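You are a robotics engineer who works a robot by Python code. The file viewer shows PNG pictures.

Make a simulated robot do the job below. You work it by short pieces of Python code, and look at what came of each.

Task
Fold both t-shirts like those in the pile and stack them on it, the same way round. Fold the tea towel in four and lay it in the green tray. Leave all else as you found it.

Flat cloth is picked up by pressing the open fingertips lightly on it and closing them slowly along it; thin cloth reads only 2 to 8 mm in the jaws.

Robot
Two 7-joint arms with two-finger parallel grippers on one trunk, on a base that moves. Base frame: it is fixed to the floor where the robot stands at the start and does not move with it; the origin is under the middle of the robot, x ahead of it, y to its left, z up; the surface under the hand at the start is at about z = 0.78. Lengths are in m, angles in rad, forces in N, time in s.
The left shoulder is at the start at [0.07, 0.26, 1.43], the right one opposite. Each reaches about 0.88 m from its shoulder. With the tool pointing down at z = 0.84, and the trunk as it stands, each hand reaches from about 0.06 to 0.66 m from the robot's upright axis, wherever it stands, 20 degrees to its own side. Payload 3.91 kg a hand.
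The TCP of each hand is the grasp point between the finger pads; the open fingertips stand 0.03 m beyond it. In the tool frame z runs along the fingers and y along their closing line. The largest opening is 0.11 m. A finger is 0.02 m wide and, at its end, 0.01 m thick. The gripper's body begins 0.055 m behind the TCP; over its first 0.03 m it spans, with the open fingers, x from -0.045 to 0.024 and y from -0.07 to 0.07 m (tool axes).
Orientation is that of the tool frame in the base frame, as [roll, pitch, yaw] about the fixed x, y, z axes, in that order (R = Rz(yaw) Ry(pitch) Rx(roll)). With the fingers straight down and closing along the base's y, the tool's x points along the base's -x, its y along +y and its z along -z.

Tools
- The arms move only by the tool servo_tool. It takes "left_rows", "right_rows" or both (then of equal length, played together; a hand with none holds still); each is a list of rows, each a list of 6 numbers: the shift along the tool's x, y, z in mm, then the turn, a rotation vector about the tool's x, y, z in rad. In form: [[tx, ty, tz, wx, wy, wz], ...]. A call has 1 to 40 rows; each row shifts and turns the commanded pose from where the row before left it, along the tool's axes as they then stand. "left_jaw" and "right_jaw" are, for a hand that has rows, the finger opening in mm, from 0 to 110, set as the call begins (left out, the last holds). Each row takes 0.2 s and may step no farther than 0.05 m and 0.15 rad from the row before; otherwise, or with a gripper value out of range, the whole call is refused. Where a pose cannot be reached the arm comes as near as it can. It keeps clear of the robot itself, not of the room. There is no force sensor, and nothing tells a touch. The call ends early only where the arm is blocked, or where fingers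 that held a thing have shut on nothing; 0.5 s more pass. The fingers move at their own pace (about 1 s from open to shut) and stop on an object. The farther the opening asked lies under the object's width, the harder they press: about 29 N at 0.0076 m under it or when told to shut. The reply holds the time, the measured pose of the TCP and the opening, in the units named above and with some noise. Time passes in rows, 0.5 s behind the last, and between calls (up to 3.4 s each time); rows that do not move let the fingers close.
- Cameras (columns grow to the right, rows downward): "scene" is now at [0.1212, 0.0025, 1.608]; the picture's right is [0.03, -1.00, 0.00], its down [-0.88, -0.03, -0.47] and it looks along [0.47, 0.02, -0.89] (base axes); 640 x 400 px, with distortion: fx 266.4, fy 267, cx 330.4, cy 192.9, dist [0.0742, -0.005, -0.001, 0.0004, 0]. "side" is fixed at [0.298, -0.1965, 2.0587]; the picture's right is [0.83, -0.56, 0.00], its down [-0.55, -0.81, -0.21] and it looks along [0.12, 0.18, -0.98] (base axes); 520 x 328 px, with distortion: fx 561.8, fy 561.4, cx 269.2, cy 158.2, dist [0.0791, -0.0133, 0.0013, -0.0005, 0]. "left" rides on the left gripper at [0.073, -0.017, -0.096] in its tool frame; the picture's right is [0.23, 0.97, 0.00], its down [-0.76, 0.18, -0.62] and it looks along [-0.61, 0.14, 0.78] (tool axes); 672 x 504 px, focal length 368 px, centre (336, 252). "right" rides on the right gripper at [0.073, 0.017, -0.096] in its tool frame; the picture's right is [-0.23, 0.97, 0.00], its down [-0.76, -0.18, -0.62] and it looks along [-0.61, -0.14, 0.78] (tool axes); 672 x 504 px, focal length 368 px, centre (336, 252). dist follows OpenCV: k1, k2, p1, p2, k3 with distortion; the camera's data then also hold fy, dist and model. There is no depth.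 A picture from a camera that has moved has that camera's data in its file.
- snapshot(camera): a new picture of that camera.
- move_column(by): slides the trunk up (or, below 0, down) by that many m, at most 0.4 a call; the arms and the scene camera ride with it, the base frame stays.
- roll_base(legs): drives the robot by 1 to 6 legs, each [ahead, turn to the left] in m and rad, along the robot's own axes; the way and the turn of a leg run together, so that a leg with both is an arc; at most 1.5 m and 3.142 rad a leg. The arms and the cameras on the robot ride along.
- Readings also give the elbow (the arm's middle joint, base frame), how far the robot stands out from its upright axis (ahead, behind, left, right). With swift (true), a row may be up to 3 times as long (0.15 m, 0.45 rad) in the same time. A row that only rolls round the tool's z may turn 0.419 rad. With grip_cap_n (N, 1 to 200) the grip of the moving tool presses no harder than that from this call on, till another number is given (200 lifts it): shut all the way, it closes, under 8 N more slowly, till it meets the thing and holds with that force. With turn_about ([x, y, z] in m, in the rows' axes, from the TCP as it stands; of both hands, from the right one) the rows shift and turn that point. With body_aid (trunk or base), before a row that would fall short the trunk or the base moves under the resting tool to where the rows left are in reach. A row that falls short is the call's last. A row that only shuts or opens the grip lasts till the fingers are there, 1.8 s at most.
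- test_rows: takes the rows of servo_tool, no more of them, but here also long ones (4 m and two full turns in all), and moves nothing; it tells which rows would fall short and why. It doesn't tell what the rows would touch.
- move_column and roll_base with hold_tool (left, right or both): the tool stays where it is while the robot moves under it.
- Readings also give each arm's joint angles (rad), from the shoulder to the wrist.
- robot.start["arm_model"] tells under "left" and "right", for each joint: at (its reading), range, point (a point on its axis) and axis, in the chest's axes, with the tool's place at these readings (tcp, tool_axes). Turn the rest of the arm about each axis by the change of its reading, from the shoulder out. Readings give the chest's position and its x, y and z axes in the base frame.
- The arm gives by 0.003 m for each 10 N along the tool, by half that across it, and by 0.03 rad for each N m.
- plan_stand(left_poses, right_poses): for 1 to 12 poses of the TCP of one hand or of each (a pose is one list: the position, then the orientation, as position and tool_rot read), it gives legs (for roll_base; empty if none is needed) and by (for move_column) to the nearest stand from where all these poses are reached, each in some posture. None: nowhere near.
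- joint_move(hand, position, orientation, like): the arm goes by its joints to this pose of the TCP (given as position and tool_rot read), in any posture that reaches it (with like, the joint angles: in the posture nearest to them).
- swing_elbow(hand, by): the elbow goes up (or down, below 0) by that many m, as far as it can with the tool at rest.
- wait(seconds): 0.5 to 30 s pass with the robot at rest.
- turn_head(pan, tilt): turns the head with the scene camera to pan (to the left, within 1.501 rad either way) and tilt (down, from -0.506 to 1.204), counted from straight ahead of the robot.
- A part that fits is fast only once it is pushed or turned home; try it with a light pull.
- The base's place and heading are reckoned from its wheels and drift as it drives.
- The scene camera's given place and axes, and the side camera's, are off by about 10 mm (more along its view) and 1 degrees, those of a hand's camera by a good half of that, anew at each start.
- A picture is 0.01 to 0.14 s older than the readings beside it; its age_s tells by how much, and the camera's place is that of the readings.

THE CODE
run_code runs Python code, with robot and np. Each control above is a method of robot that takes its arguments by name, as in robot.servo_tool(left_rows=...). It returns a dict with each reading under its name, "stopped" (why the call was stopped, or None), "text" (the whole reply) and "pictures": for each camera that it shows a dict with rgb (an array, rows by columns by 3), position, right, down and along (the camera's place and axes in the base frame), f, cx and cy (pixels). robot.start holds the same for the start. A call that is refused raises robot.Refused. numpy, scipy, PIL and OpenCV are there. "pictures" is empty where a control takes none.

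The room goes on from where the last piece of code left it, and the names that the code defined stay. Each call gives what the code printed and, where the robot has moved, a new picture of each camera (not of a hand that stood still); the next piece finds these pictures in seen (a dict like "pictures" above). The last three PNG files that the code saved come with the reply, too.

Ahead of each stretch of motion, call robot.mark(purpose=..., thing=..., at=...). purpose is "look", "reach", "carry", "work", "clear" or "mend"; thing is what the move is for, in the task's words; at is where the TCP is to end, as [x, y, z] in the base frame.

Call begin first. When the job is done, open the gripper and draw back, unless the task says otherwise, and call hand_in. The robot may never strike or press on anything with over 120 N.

Request:
begin()

```text
The code runs in /workdir/runs/start0.
clock: 0.0
left_position: [0.5038, 0.2738, 0.9163]
left_tool_rot: [3.142, 0.0, 3.142]
left_grip_width: 0.11
left_joint angles: [0.253, 0.009, 0.026, 1.531, 0.01, -1.784, -0.038]
left_elbow: [0.195, 0.264, 1.071]
right_position: [0.4467, -0.0982, 0.9652]
right_tool_rot: [3.142, 0.002, -3.14]
right_grip_width: 0.11
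right_joint angles: [0.201, -0.082, -0.405, 1.742, 0.01, -1.958, 0.401]
right_elbow: [0.173, -0.217, 1.067]
trunk travel left (down, up): [-0.94, 0.0]
robot x, y, heading: [-0.0009, -0.0005, 0.002]
stands out: [0.55, 0.28, 0.34, 0.32]
chest position: [0.0002, 0.0001, 1.4299]
chest axes: [[1.0, 0.0, -0.0001], [0.0, 1.0, -0.0001], [0.0001, 0.0001, 1.0]]
head pan, tilt: [0.033, 1.087]
at 0 s; pictures: scene, right, left, side
```

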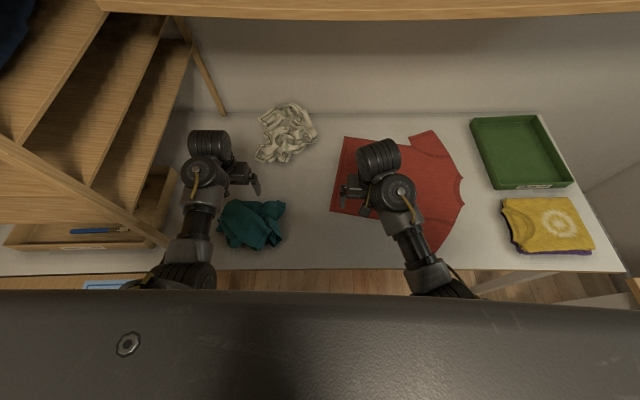

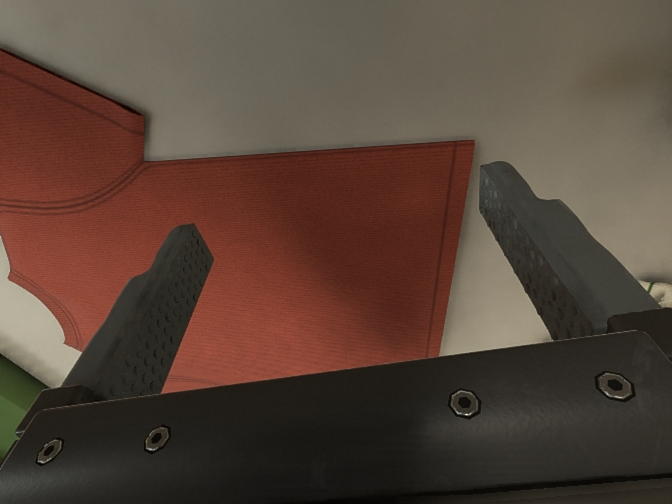

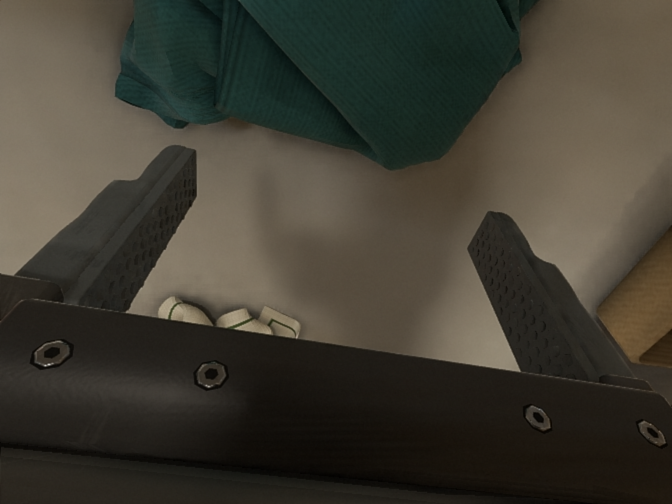

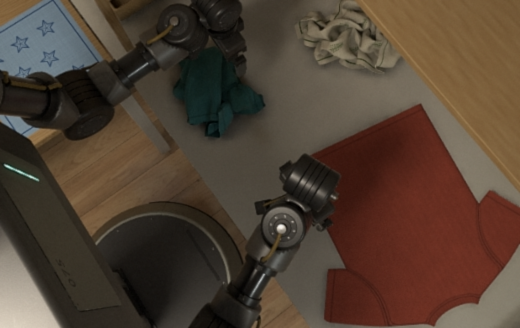

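```python
import cv2, json
from PIL import Image
print(robot.start.keys())
for k,v in robot.start.items():
    if k not in('pictures','text'): print(k, v)
for k,p in robot.start['pictures'].items():
    print(k,{a:(b if a!='rgb' else b.shape) for a,b in p.items()})
def save(img,name,scale=1,box=None):
    im=Image.fromarray(img)
    if box: im=im.crop(box)
    if scale!=1: im=im.resize((int(im.width*scale),int(im.height*scale)),Image.LANCZOS)
    im.save(name)
P=robot.start['pictures']
save(P['scene']['rgb'],'a.png',2.5)
save(P['scene']['rgb'],'b.png',7,(460,170,620,280))
save(P['side']['rgb'],'c.png',3)
```

```text
dict_keys(['stopped', 'text', 'clock', 'left_position', 'left_tool_rot', 'left_grip_width', 'left_joint angles', 'left_elbow', 'right_position', 'right_tool_rot', 'right_grip_width', 'right_joint angles', 'right_elbow', 'trunk travel left (down, up)', 'robot x, y, heading', 'stands out', 'chest position', 'chest axes', 'head pan, tilt', 'pictures', 'arm_model'])
stopped None
clock 0.0
left_position [0.5038, 0.2738, 0.9163]
left_tool_rot [3.142, 0.0, 3.142]
left_grip_width 0.11
left_joint angles [0.253, 0.009, 0.026, 1.531, 0.01, -1.784, -0.038]
left_elbow [0.195, 0.264, 1.071]
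right_position [0.4467, -0.0982, 0.9652]
right_tool_rot [3.142, 0.002, -3.14]
right_grip_width 0.11
right_joint angles [0.201, -0.082, -0.405, 1.742, 0.01, -1.958, 0.401]
right_elbow [0.173, -0.217, 1.067]
trunk travel left (down, up) [-0.94, 0.0]
robot x, y, heading [-0.0009, -0.0005, 0.002]
stands out [0.55, 0.28, 0.34, 0.32]
chest position [0.0002, 0.0001, 1.4299]
chest axes [[1.0, 0.0, -0.0001], [0.0, 1.0, -0.0001], [0.0001, 0.0001, 1.0]]
head pan, tilt [0.033, 1.087]
arm_model {'left': {'at': [0.25307, 0.00925, 0.02635, 1.5303, 0.01065, -1.78373, -0.03805], 'range': [[-1.15192, 2.96706], [-0.40143, 2.56563], [-2.56563, 2.56563], [0.03491, 2.51327], [-1.46608, 1.46608], [-2.00713, 2.00713], [-3.00197, 3.00197]], 'point': [[0.0698, 0.1877, 0.0001], [0.0698, 0.2601, 0.0001], [0.0982, 0.2611, -0.1098], [0.1946, 0.2644, -0.3585], [0.4279, 0.2708, -0.3397], [0.5036, 0.2737, -0.3234], [0.5036, 0.2737, -0.3784]], 'axis': [[0.0, -1.0, -0.0001], [0.9681, 0.0, 0.2504], [-0.2504, -0.0093, 0.9681], [0.0277, -0.9996, -0.0024], [-0.2111, -0.0082, 0.9774], [0.0382, -0.9993, -0.0001], [0.0001, -0.0001, 1.0]], 'slides': [False, False, False, False, False, False, False], 'tcp': [0.5036, 0.2737, -0.5134], 'tool_axes': [[-1.0, -0.0002, 0.0001], [-0.0002, 1.0, 0.0001], [-0.0001, 0.0001, -1.0]]}, 'right': {'at': [0.20036, -0.08151, -0.40422, 1.74236, 0.00995, -1.95756, 0.40055], 'range': [[-1.15192, 2.96706], [-0.40143, 2.56563], [-2.56563, 2.56563], [0.03491, 2.51327], [-1.46608, 1.46608], [-2.00713, 2.00713], [-3.00197, 3.00197]], 'point': [[0.0698, -0.1879, 0.0001], [0.0698, -0.2602, 0.0001], [0.0923, -0.251, -0.1108], [0.1727, -0.2173, -0.3629], [0.3802, -0.1263, -0.3038], [0.4462, -0.0982, -0.2745], [0.4463, -0.0982, -0.3295]], 'axis': [[0.0, -1.0, -0.0001], [-0.98, 0.0, -0.1992], [0.1985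, 0.0814, -0.9767], [0.4003, -0.9164, 0.005], [0.3483, 0.1471, -0.9258], [0.3918, -0.9201, 0.0012], [0.0014, -0.0007, -1.0]], 'slides': [False, False, False, False, False, False, False], 'tcp': [0.4465, -0.0983, -0.4645], 'tool_axes': [[-1.0, -0.0019, -0.0014], [-0.0019, 1.0, -0.0007], [0.0014, -0.0007, -1.0]]}}
scene {'position': array([0.1212, 0.0025, 1.608 ]), 'right': array([ 3.390e-02, -9.994e-01,  1.000e-04]), 'down': array([-0.8846, -0.03  , -0.4654]), 'along': array([ 0.4651,  0.0157, -0.8851]), 'f': 266.4, 'cx': 330.4, 'cy': 192.9, 'fy': 267.0, 'dist': array([ 0.0742, -0.005 , -0.001 ,  0.0004,  0.    ]), 'model': 'radial', 'age_s': 0.041, 'rgb': (400, 640, 3)}
right {'position': array([ 0.3733, -0.0812,  1.0609]), 'right': array([2.253e-01, 9.743e-01, 7.000e-04]), 'down': array([ 0.761 , -0.1765,  0.6242]), 'along': array([ 0.6083, -0.1401, -0.7812]), 'f': 368.0, 'cx': 336.0, 'cy': 252.0, 'age_s': 0.018, 'rgb': (504, 672, 3)}
left {'position': array([0.4308, 0.2574, 1.0117]), 'right': array([-0.2276,  0.9738,  0.0011]), 'down': array([0.7616, 0.1773, 0.6232]), 'along': array([ 0.6067,  0.1427, -0.782 ]), 'f': 368.0, 'cx': 336.0, 'cy': 252.0, 'age_s': 0.019, 'rgb': (504, 672, 3)}
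side {'position': array([ 0.298 , -0.1965,  2.0587]), 'right': array([ 0.8254, -0.5646,  0.    ]), 'down': array([-0.5515, -0.8062, -0.2142]), 'along': array([ 0.121 ,  0.1768, -0.9768]), 'f': 561.8, 'cx': 269.2, 'cy': 158.2, 'fy': 561.4, 'dist': array([ 0.0791, -0.0133,  0.0013, -0.0005,  0.    ]), 'model': 'radial', 'age_s': 0.106, 'rgb': (328, 520, 3)}
at 0 s; pictures: a.png, b.png, c.png
```

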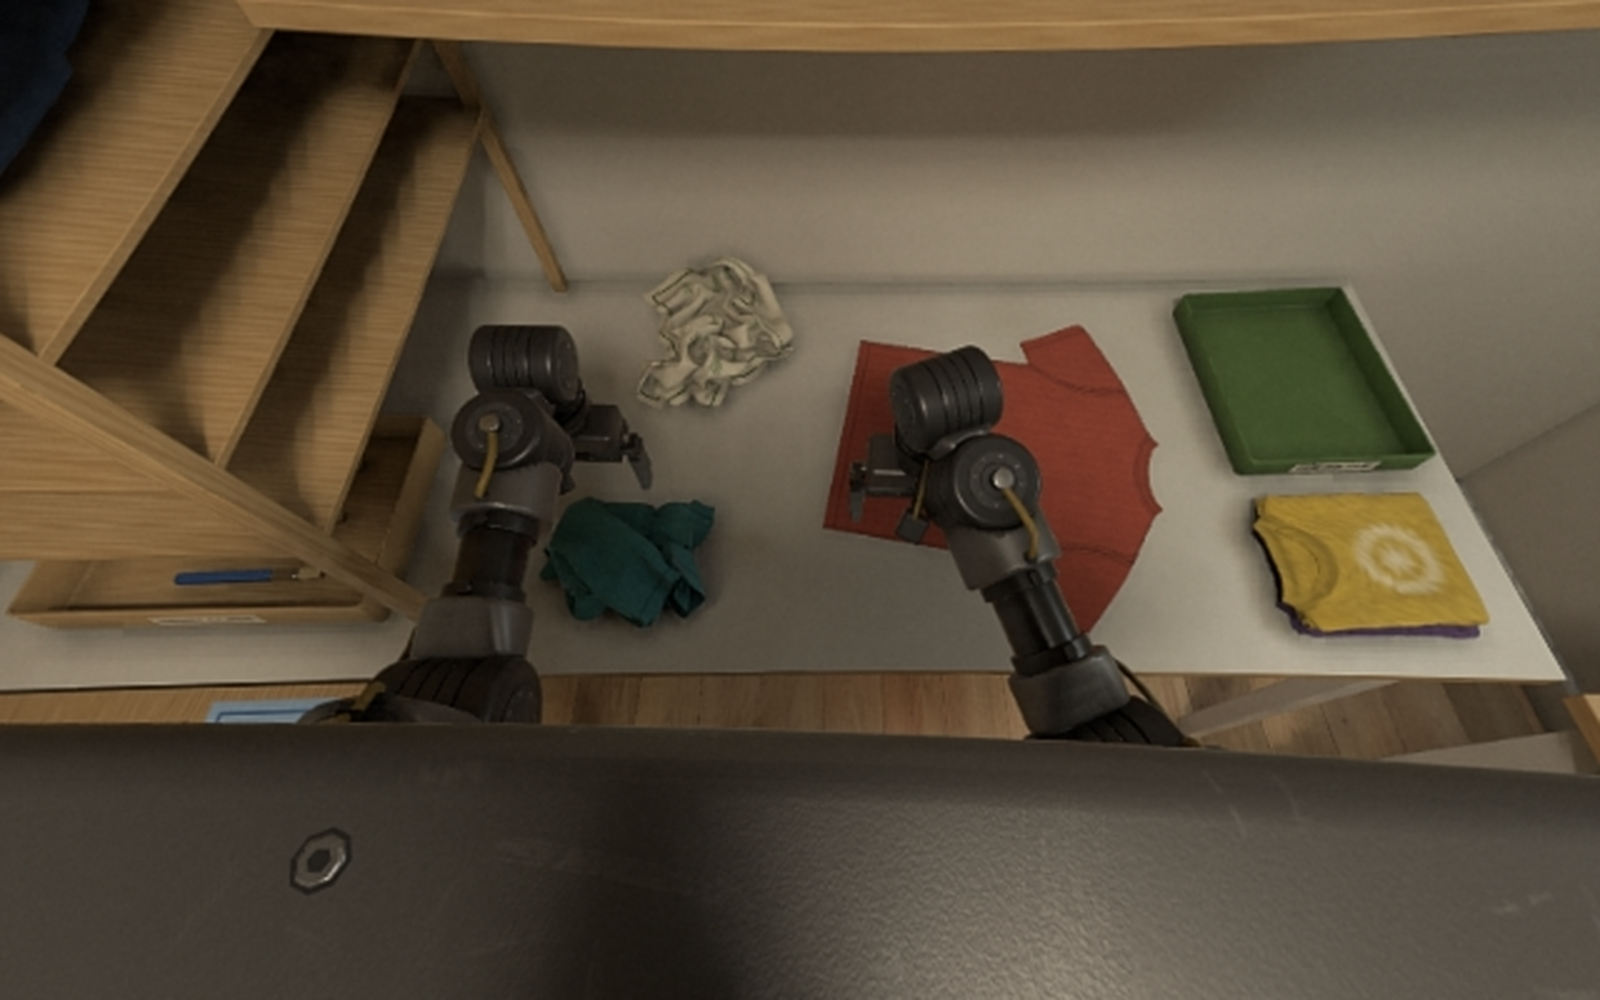

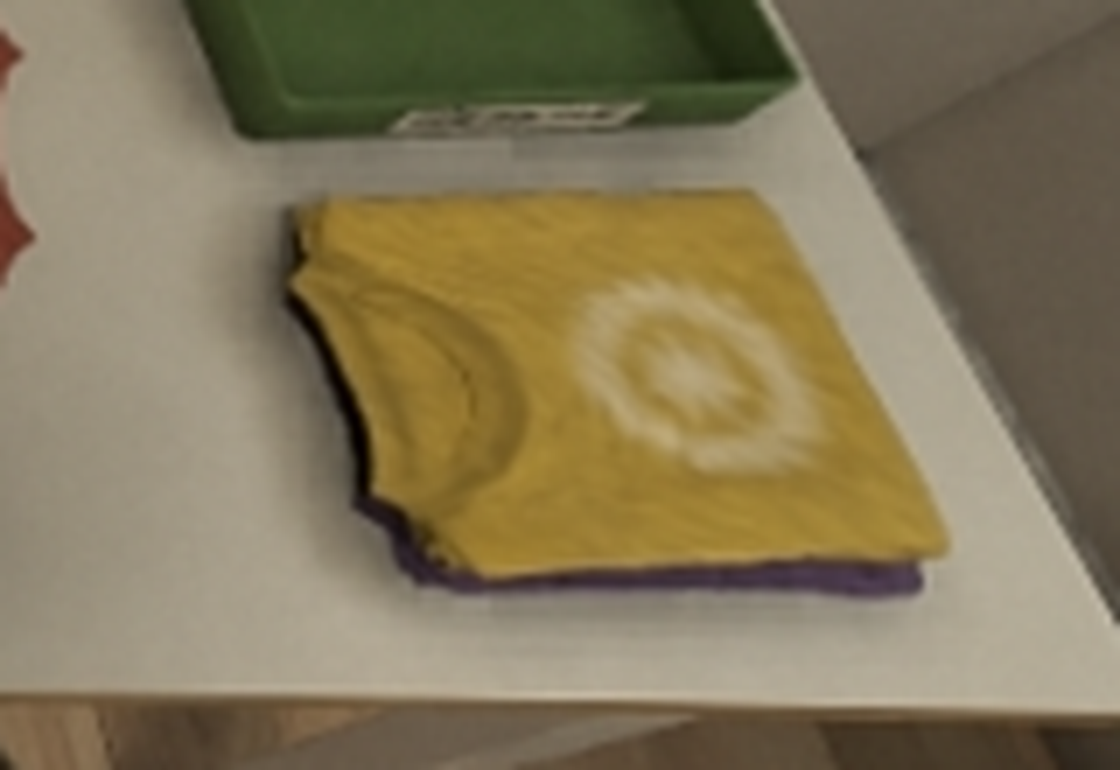

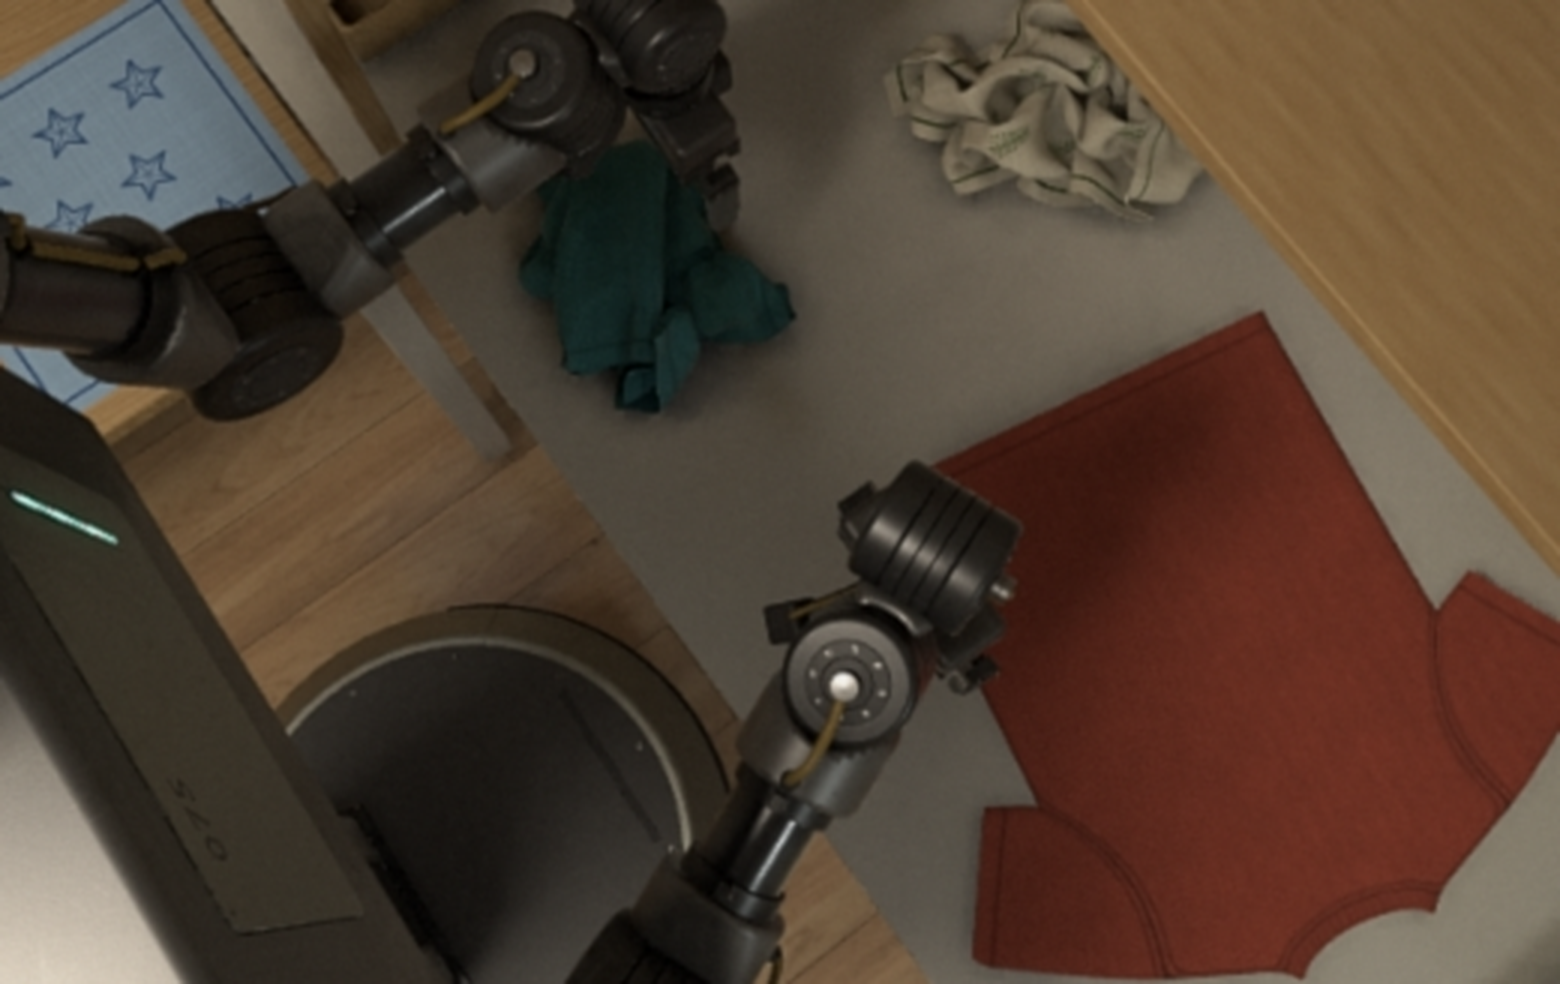

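```python
from scipy.spatial.transform import Rotation as Rot
from PIL import ImageDraw
ZT=0.78
def proj(c,P):
    P=np.asarray(P,float); d=P-c['position']
    x=d@c['right']; y=d@c['down']; z=d@c['along']
    x=x/z;y=y/z
    if 'dist' in c:
        k1,k2,p1,p2,k3=c['dist']; r2=x*x+y*y
        s=1+k1*r2+k2*r2*r2+k3*r2**3
        x,y=x*s+2*p1*x*y+p2*(r2+2*x*x), y*s+p1*(r2+2*y*y)+2*p2*x*y
    u=c['f']*x+c['cx']; v=c.get('fy',c['f'])*y+c['cy']
    u=np.where(z>0,u,-1e4)
    return np.stack([u,v],-1)
def ray(c,u,v):
    K=np.array([[c['f'],0,c['cx']],[0,c.get('fy',c['f']),c['cy']],[0,0,1]])
    if 'dist' in c:
        x,y=cv2.undistortPoints(np.array([[[u,v]]],float),K,np.array(c['dist']))[0,0]
    else: x,y=(u-c['cx'])/c['f'],(v-c['cy'])/c['f']
    d=c['along']+x*c['right']+y*c['down']
    return d/np.linalg.norm(d)
def hit(c,u,v,z=None):
    z=ZT if z is None else z
    d=ray(c,u,v); t=(z-c['position'][2])/d[2]
    return c['position']+t*d
def tri(obs):
    A=np.zeros((3,3));b=np.zeros(3)
    for c,u,v in obs:
        d=ray(c,u,v);M=np.eye(3)-np.outer(d,d);A+=M;b+=M@c['position']
    p=np.linalg.solve(A,b)
    return p,[float(np.linalg.norm(np.cross(p-c['position'],ray(c,u,v)))) for c,u,v in obs]
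def ortho(c,name=None,xr=(0.15,0.85),yr=(-0.95,0.65),res=0.001,z=None,grid=0.1,gain=1.0,pts=None):
    z=ZT if z is None else z
    xs=np.arange(xr[1],xr[0],-res); ys=np.arange(yr[1],yr[0],-res)
    Y,X=np.meshgrid(ys,xs)
    uv=proj(c,np.stack([X,Y,np.full_like(X,z)],-1)).astype(np.float32)
    im=cv2.remap(c['rgb'],uv[...,0],uv[...,1],cv2.INTER_CUBIC)
    im=np.clip(im.astype(float)*gain,0,255).astype(np.uint8)
    if name:
        I=Image.fromarray(im);D=ImageDraw.Draw(I,'RGBA')
        if grid:
            for x in np.arange(np.ceil(xr[0]/grid)*grid,xr[1],grid):
                r=(xr[1]-x)/res; D.line([(0,r),(I.width,r)],fill=(0,255,255,70)); D.text((2,r),'%.2f'%x,fill=(255,255,0,255))
            for y in np.arange(np.ceil(yr[0]/grid)*grid,yr[1],grid):
                r=(yr[1]-y)/res; D.line([(r,0),(r,I.height)],fill=(0,255,255,70)); D.text((r+2,2),'%.2f'%y,fill=(255,255,0,255))
        for p in (pts or []):
            u=(yr[1]-p[1])/res; v=(xr[1]-p[0])/res; D.ellipse([u-3,v-3,u+3,v+3],outline=(0,255,0,255))
        I.save(name)
    return im
ortho(P['scene'],'a.png',gain=1.3)
ortho(P['side'],'b.png',gain=1.5)
ortho(P['right'],'c.png',gain=1.3)
```

```text
at 0 s; pictures: a.png, b.png, c.png
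```

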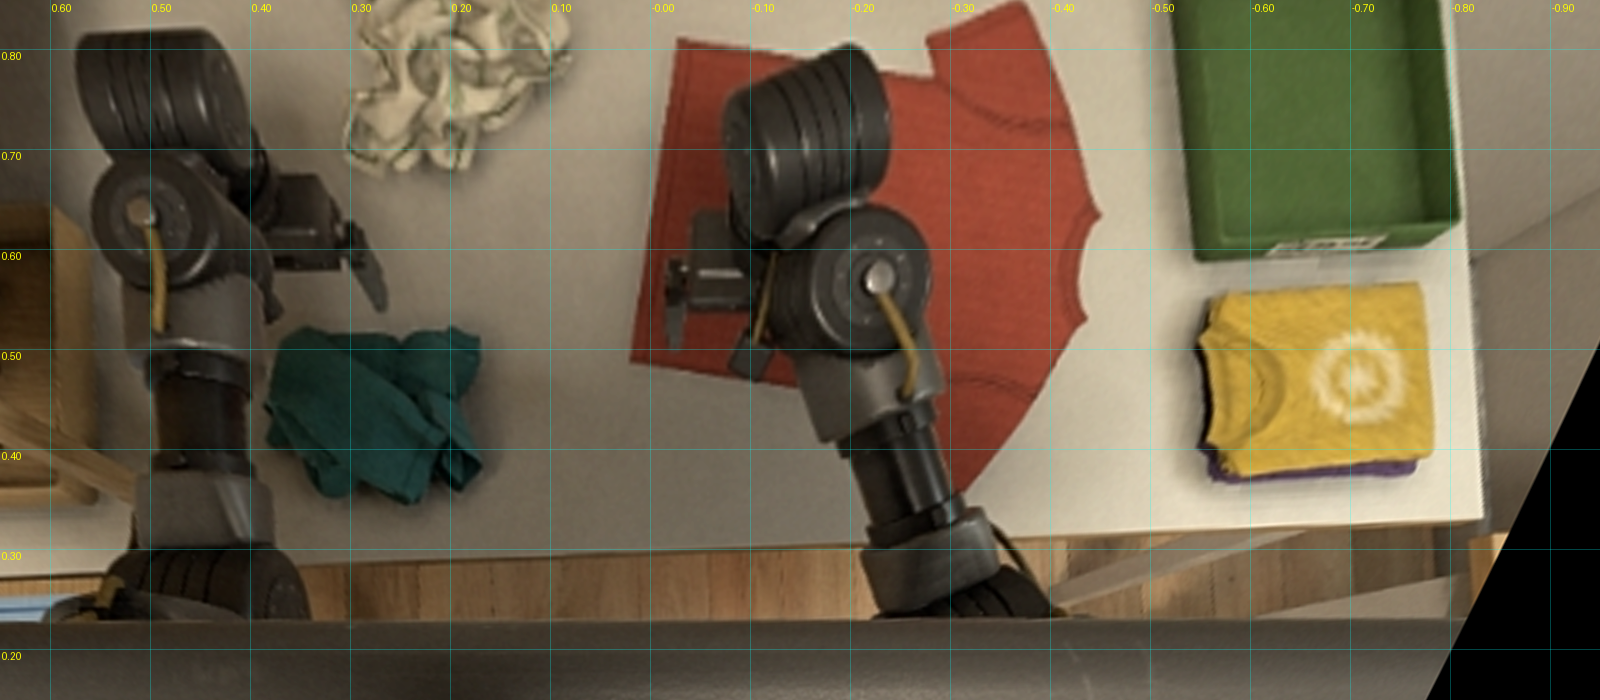

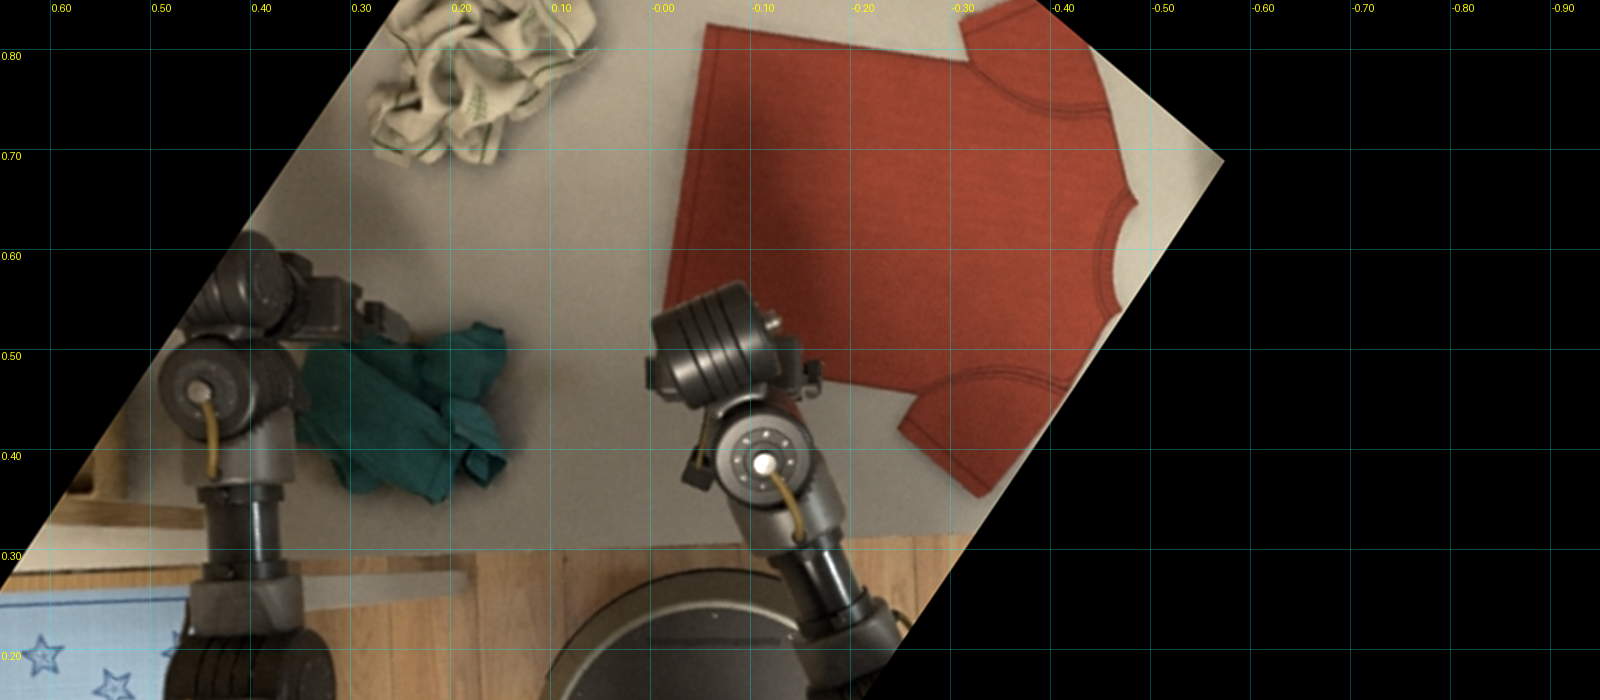

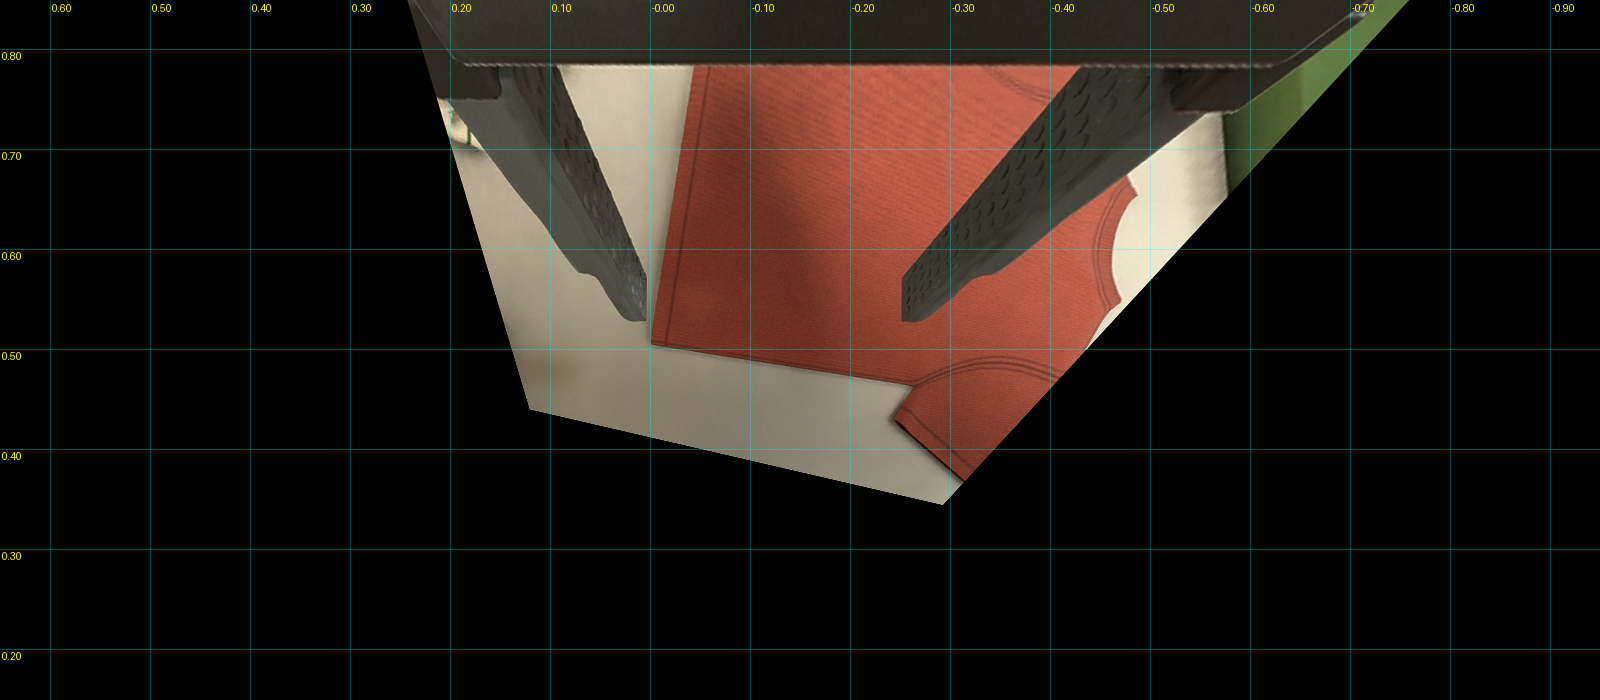

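```python
ortho(P['scene'],'a.png',xr=(0.2,1.15),gain=1.3)
def zoom(c,name,box,scale,gain=1.0,step=10):
    img=np.clip(c['rgb'].astype(float)*gain,0,255).astype(np.uint8)
    im=Image.fromarray(img).crop(box); im=im.resize((int(im.width*scale),int(im.height*scale)),Image.BICUBIC)
    D=ImageDraw.Draw(im,'RGBA')
    if step:
      for u in range(int(np.ceil(box[0]/step)*step),box[2],step):
        x=(u-box[0]+0.5)*scale; D.line([(x,0),(x,8)],fill=(255,255,0,255)); D.line([(x,0),(x,im.height)],fill=(0,255,255,35)); D.text((x+2,8),str(u),fill=(255,255,0,255))
      for v in range(int(np.ceil(box[1]/step)*step),box[3],step):
        y=(v-box[1]+0.5)*scale; D.line([(0,y),(8,y)],fill=(255,255,0,255)); D.line([(0,y),(im.width,y)],fill=(0,255,255,35)); D.text((10,y-5),str(v),fill=(255,255,0,255))
    im.save(name)
zoom(P['scene'],'b.png',(310,110,490,280),7,1.3)
zoom(P['side'],'c.png',(280,80,520,328),5,1.5,20)
```

```text
at 0 s; pictures: a.png, b.png, c.png
```

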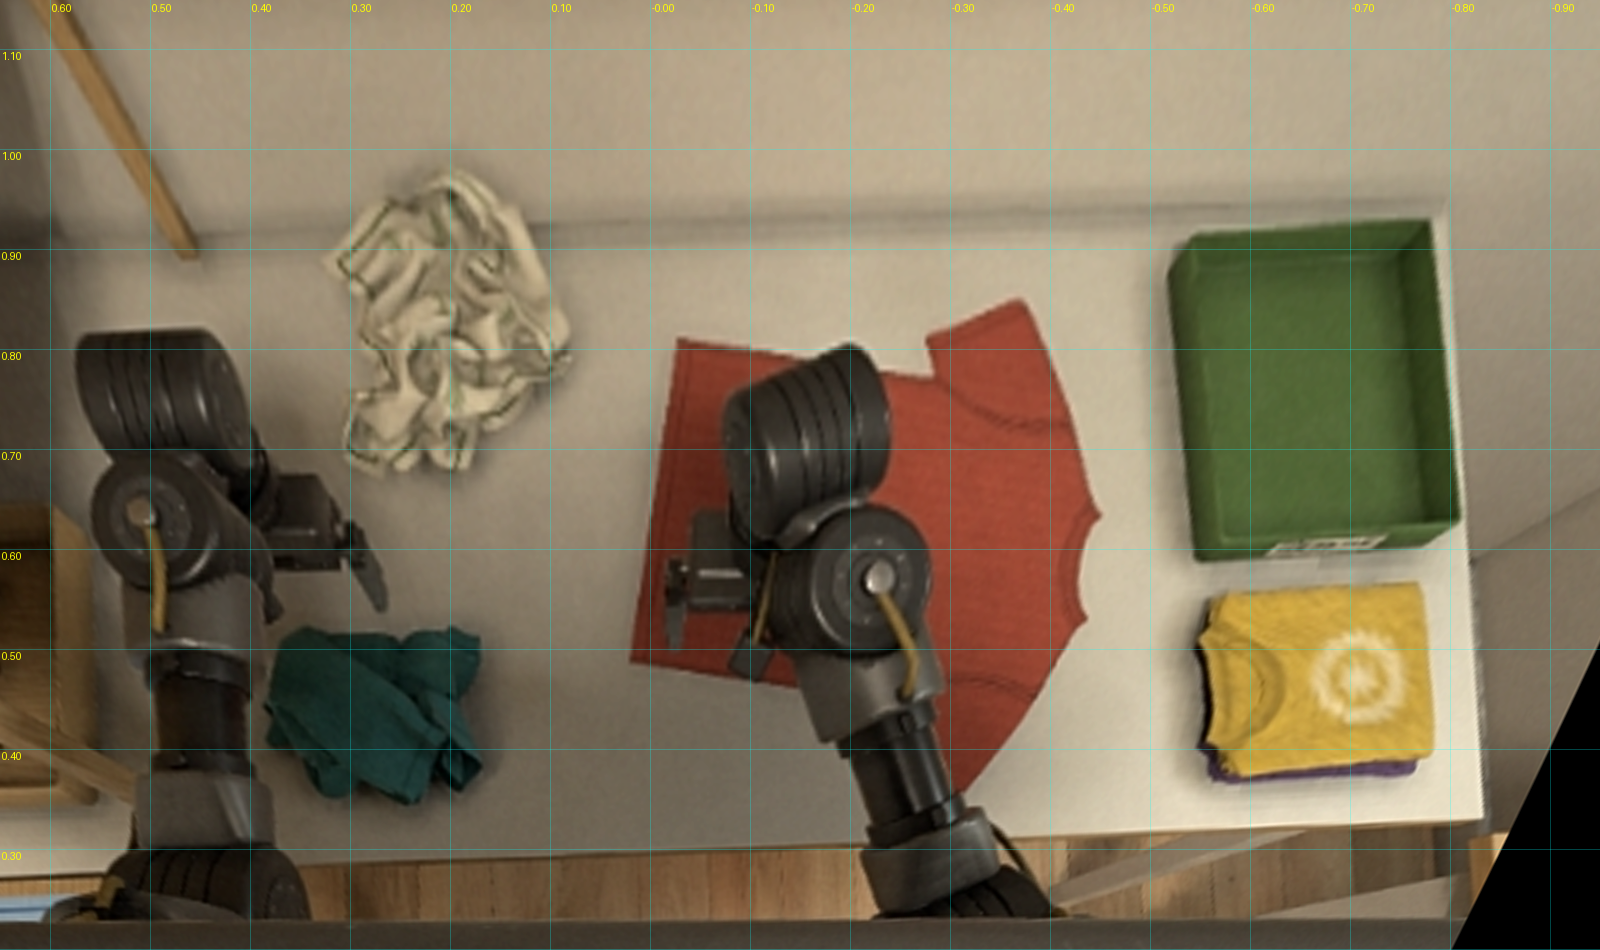

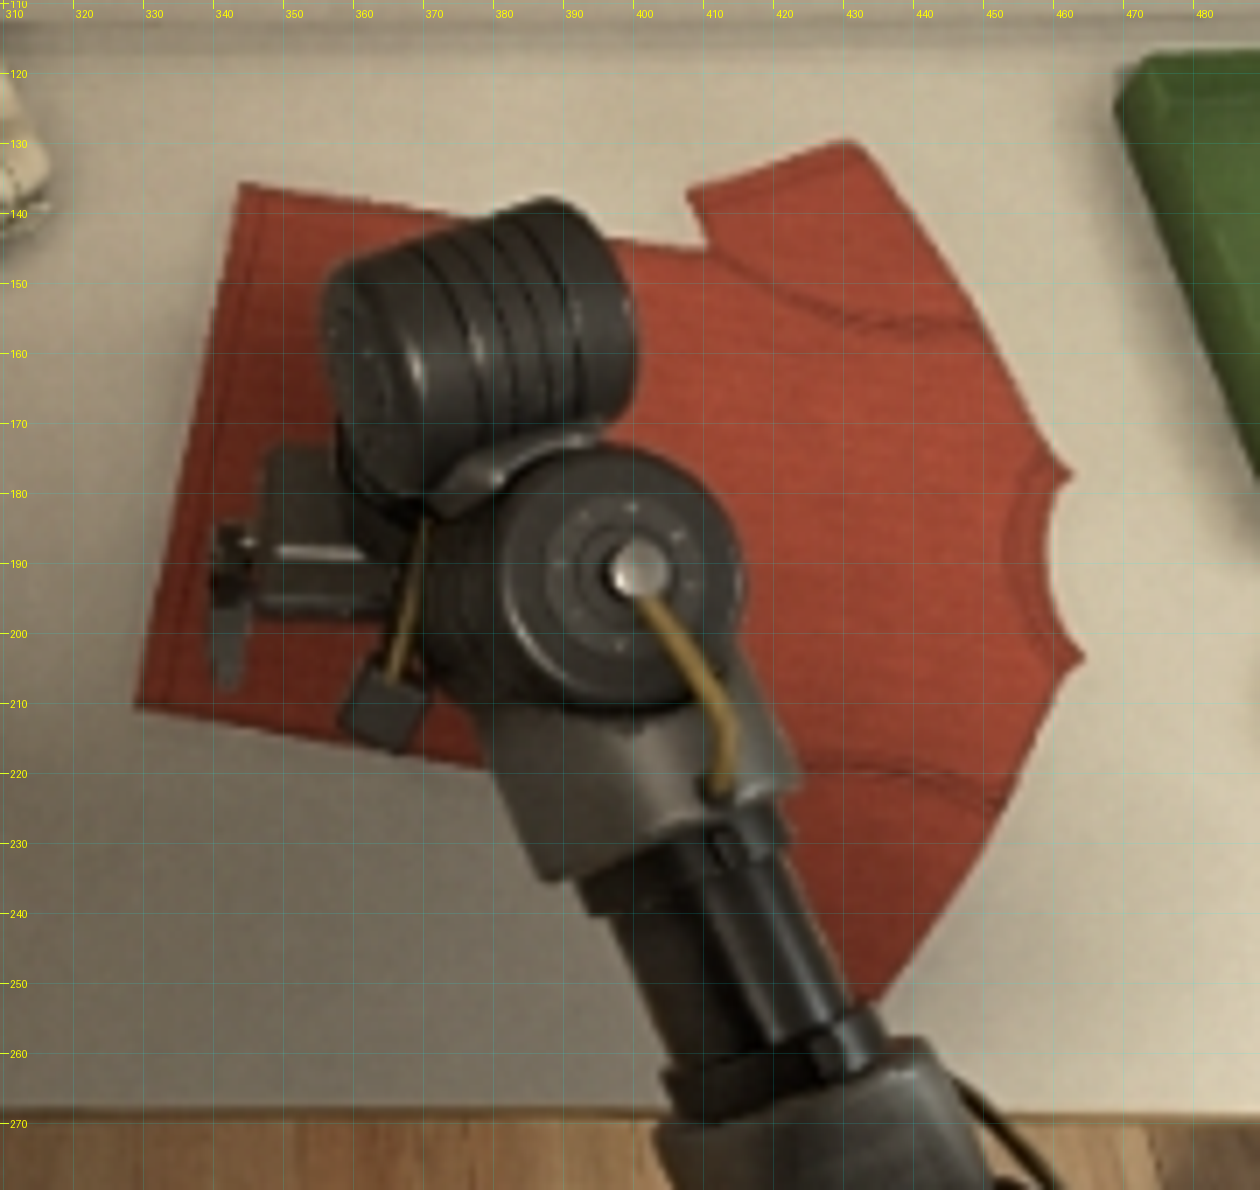

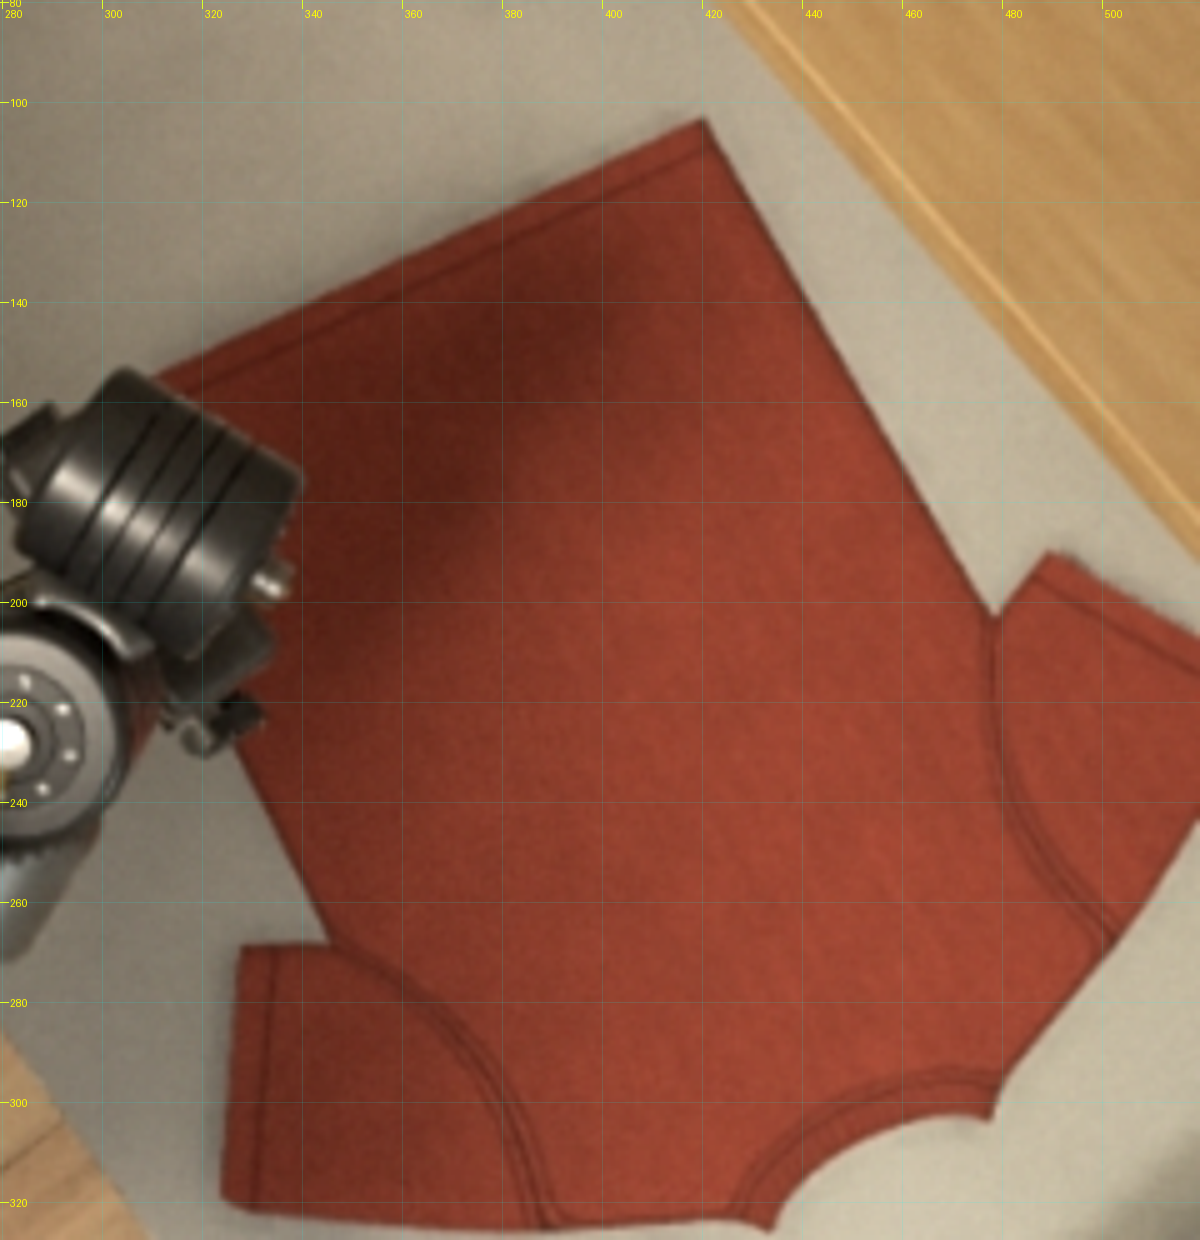

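```python
import time
S,Dc,Rc,Lc=P['scene'],P['side'],P['right'],P['left']
print('leg foot',hit(Dc,168,150,0), hit(Dc,135,105,0))
print('base front',hit(Dc,213,225,0.25), hit(Dc,213,225,0.2))
for z in (0.25,0.3,0.35): print('column foot',z,hit(Dc,115,270,z),hit(Dc,150,322,z))
# shelf edge: plane from side cam
n=np.cross(ray(Dc,352,0),ray(Dc,519,192))
for (u,v) in [(200,6),(330,6),(450,4),(330,20),(200,17),(450,19)]:
    d=ray(S,u,v); t=((Dc['position']-S['position'])@n)/(d@n); print('shelf',u,v,S['position']+t*d)
print('rack far leg',hit(S,224,116))
zoom(S,'a.png',(0,0,320,310),4,1.4,20)
zoom(Dc,'b.png',(0,0,280,328),4,1.6,20)
zoom(S,'c.png',(400,100,640,330),5,1.4,20)
```

```text
leg foot [0.25737572 0.41666639 0.        ] [0.24829448 0.63646794 0.        ]
base front [0.24959126 0.05157407 0.25      ] [0.24825304 0.05843187 0.2       ]
column foot 0.25 [-0.07842354  0.10764598  0.25      ] [-0.06998479 -0.08730931  0.25      ]
column foot 0.3 [-0.06801762  0.09923812  0.3       ] [-0.05981216 -0.09032779  0.3       ]
column foot 0.35 [-0.05761171  0.09083025  0.35      ] [-0.04963953 -0.09334628  0.35      ]
shelf 200 6 [0.59793053 0.23306156 1.34450081]
shelf 330 6 [0.6069654  0.01968505 1.34746993]
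shelf 450 4 [ 0.61783873 -0.17844038  1.34469623]
shelf 330 20 [0.61995368 0.02016643 1.31850232]
shelf 200 17 [0.60740877 0.24552215 1.32205163]
shelf 450 19 [ 0.63270359 -0.19366372  1.31324978]
rack far leg [0.89263511 0.46032669 0.78      ]
at 0 s; pictures: a.png, b.png, c.png
```

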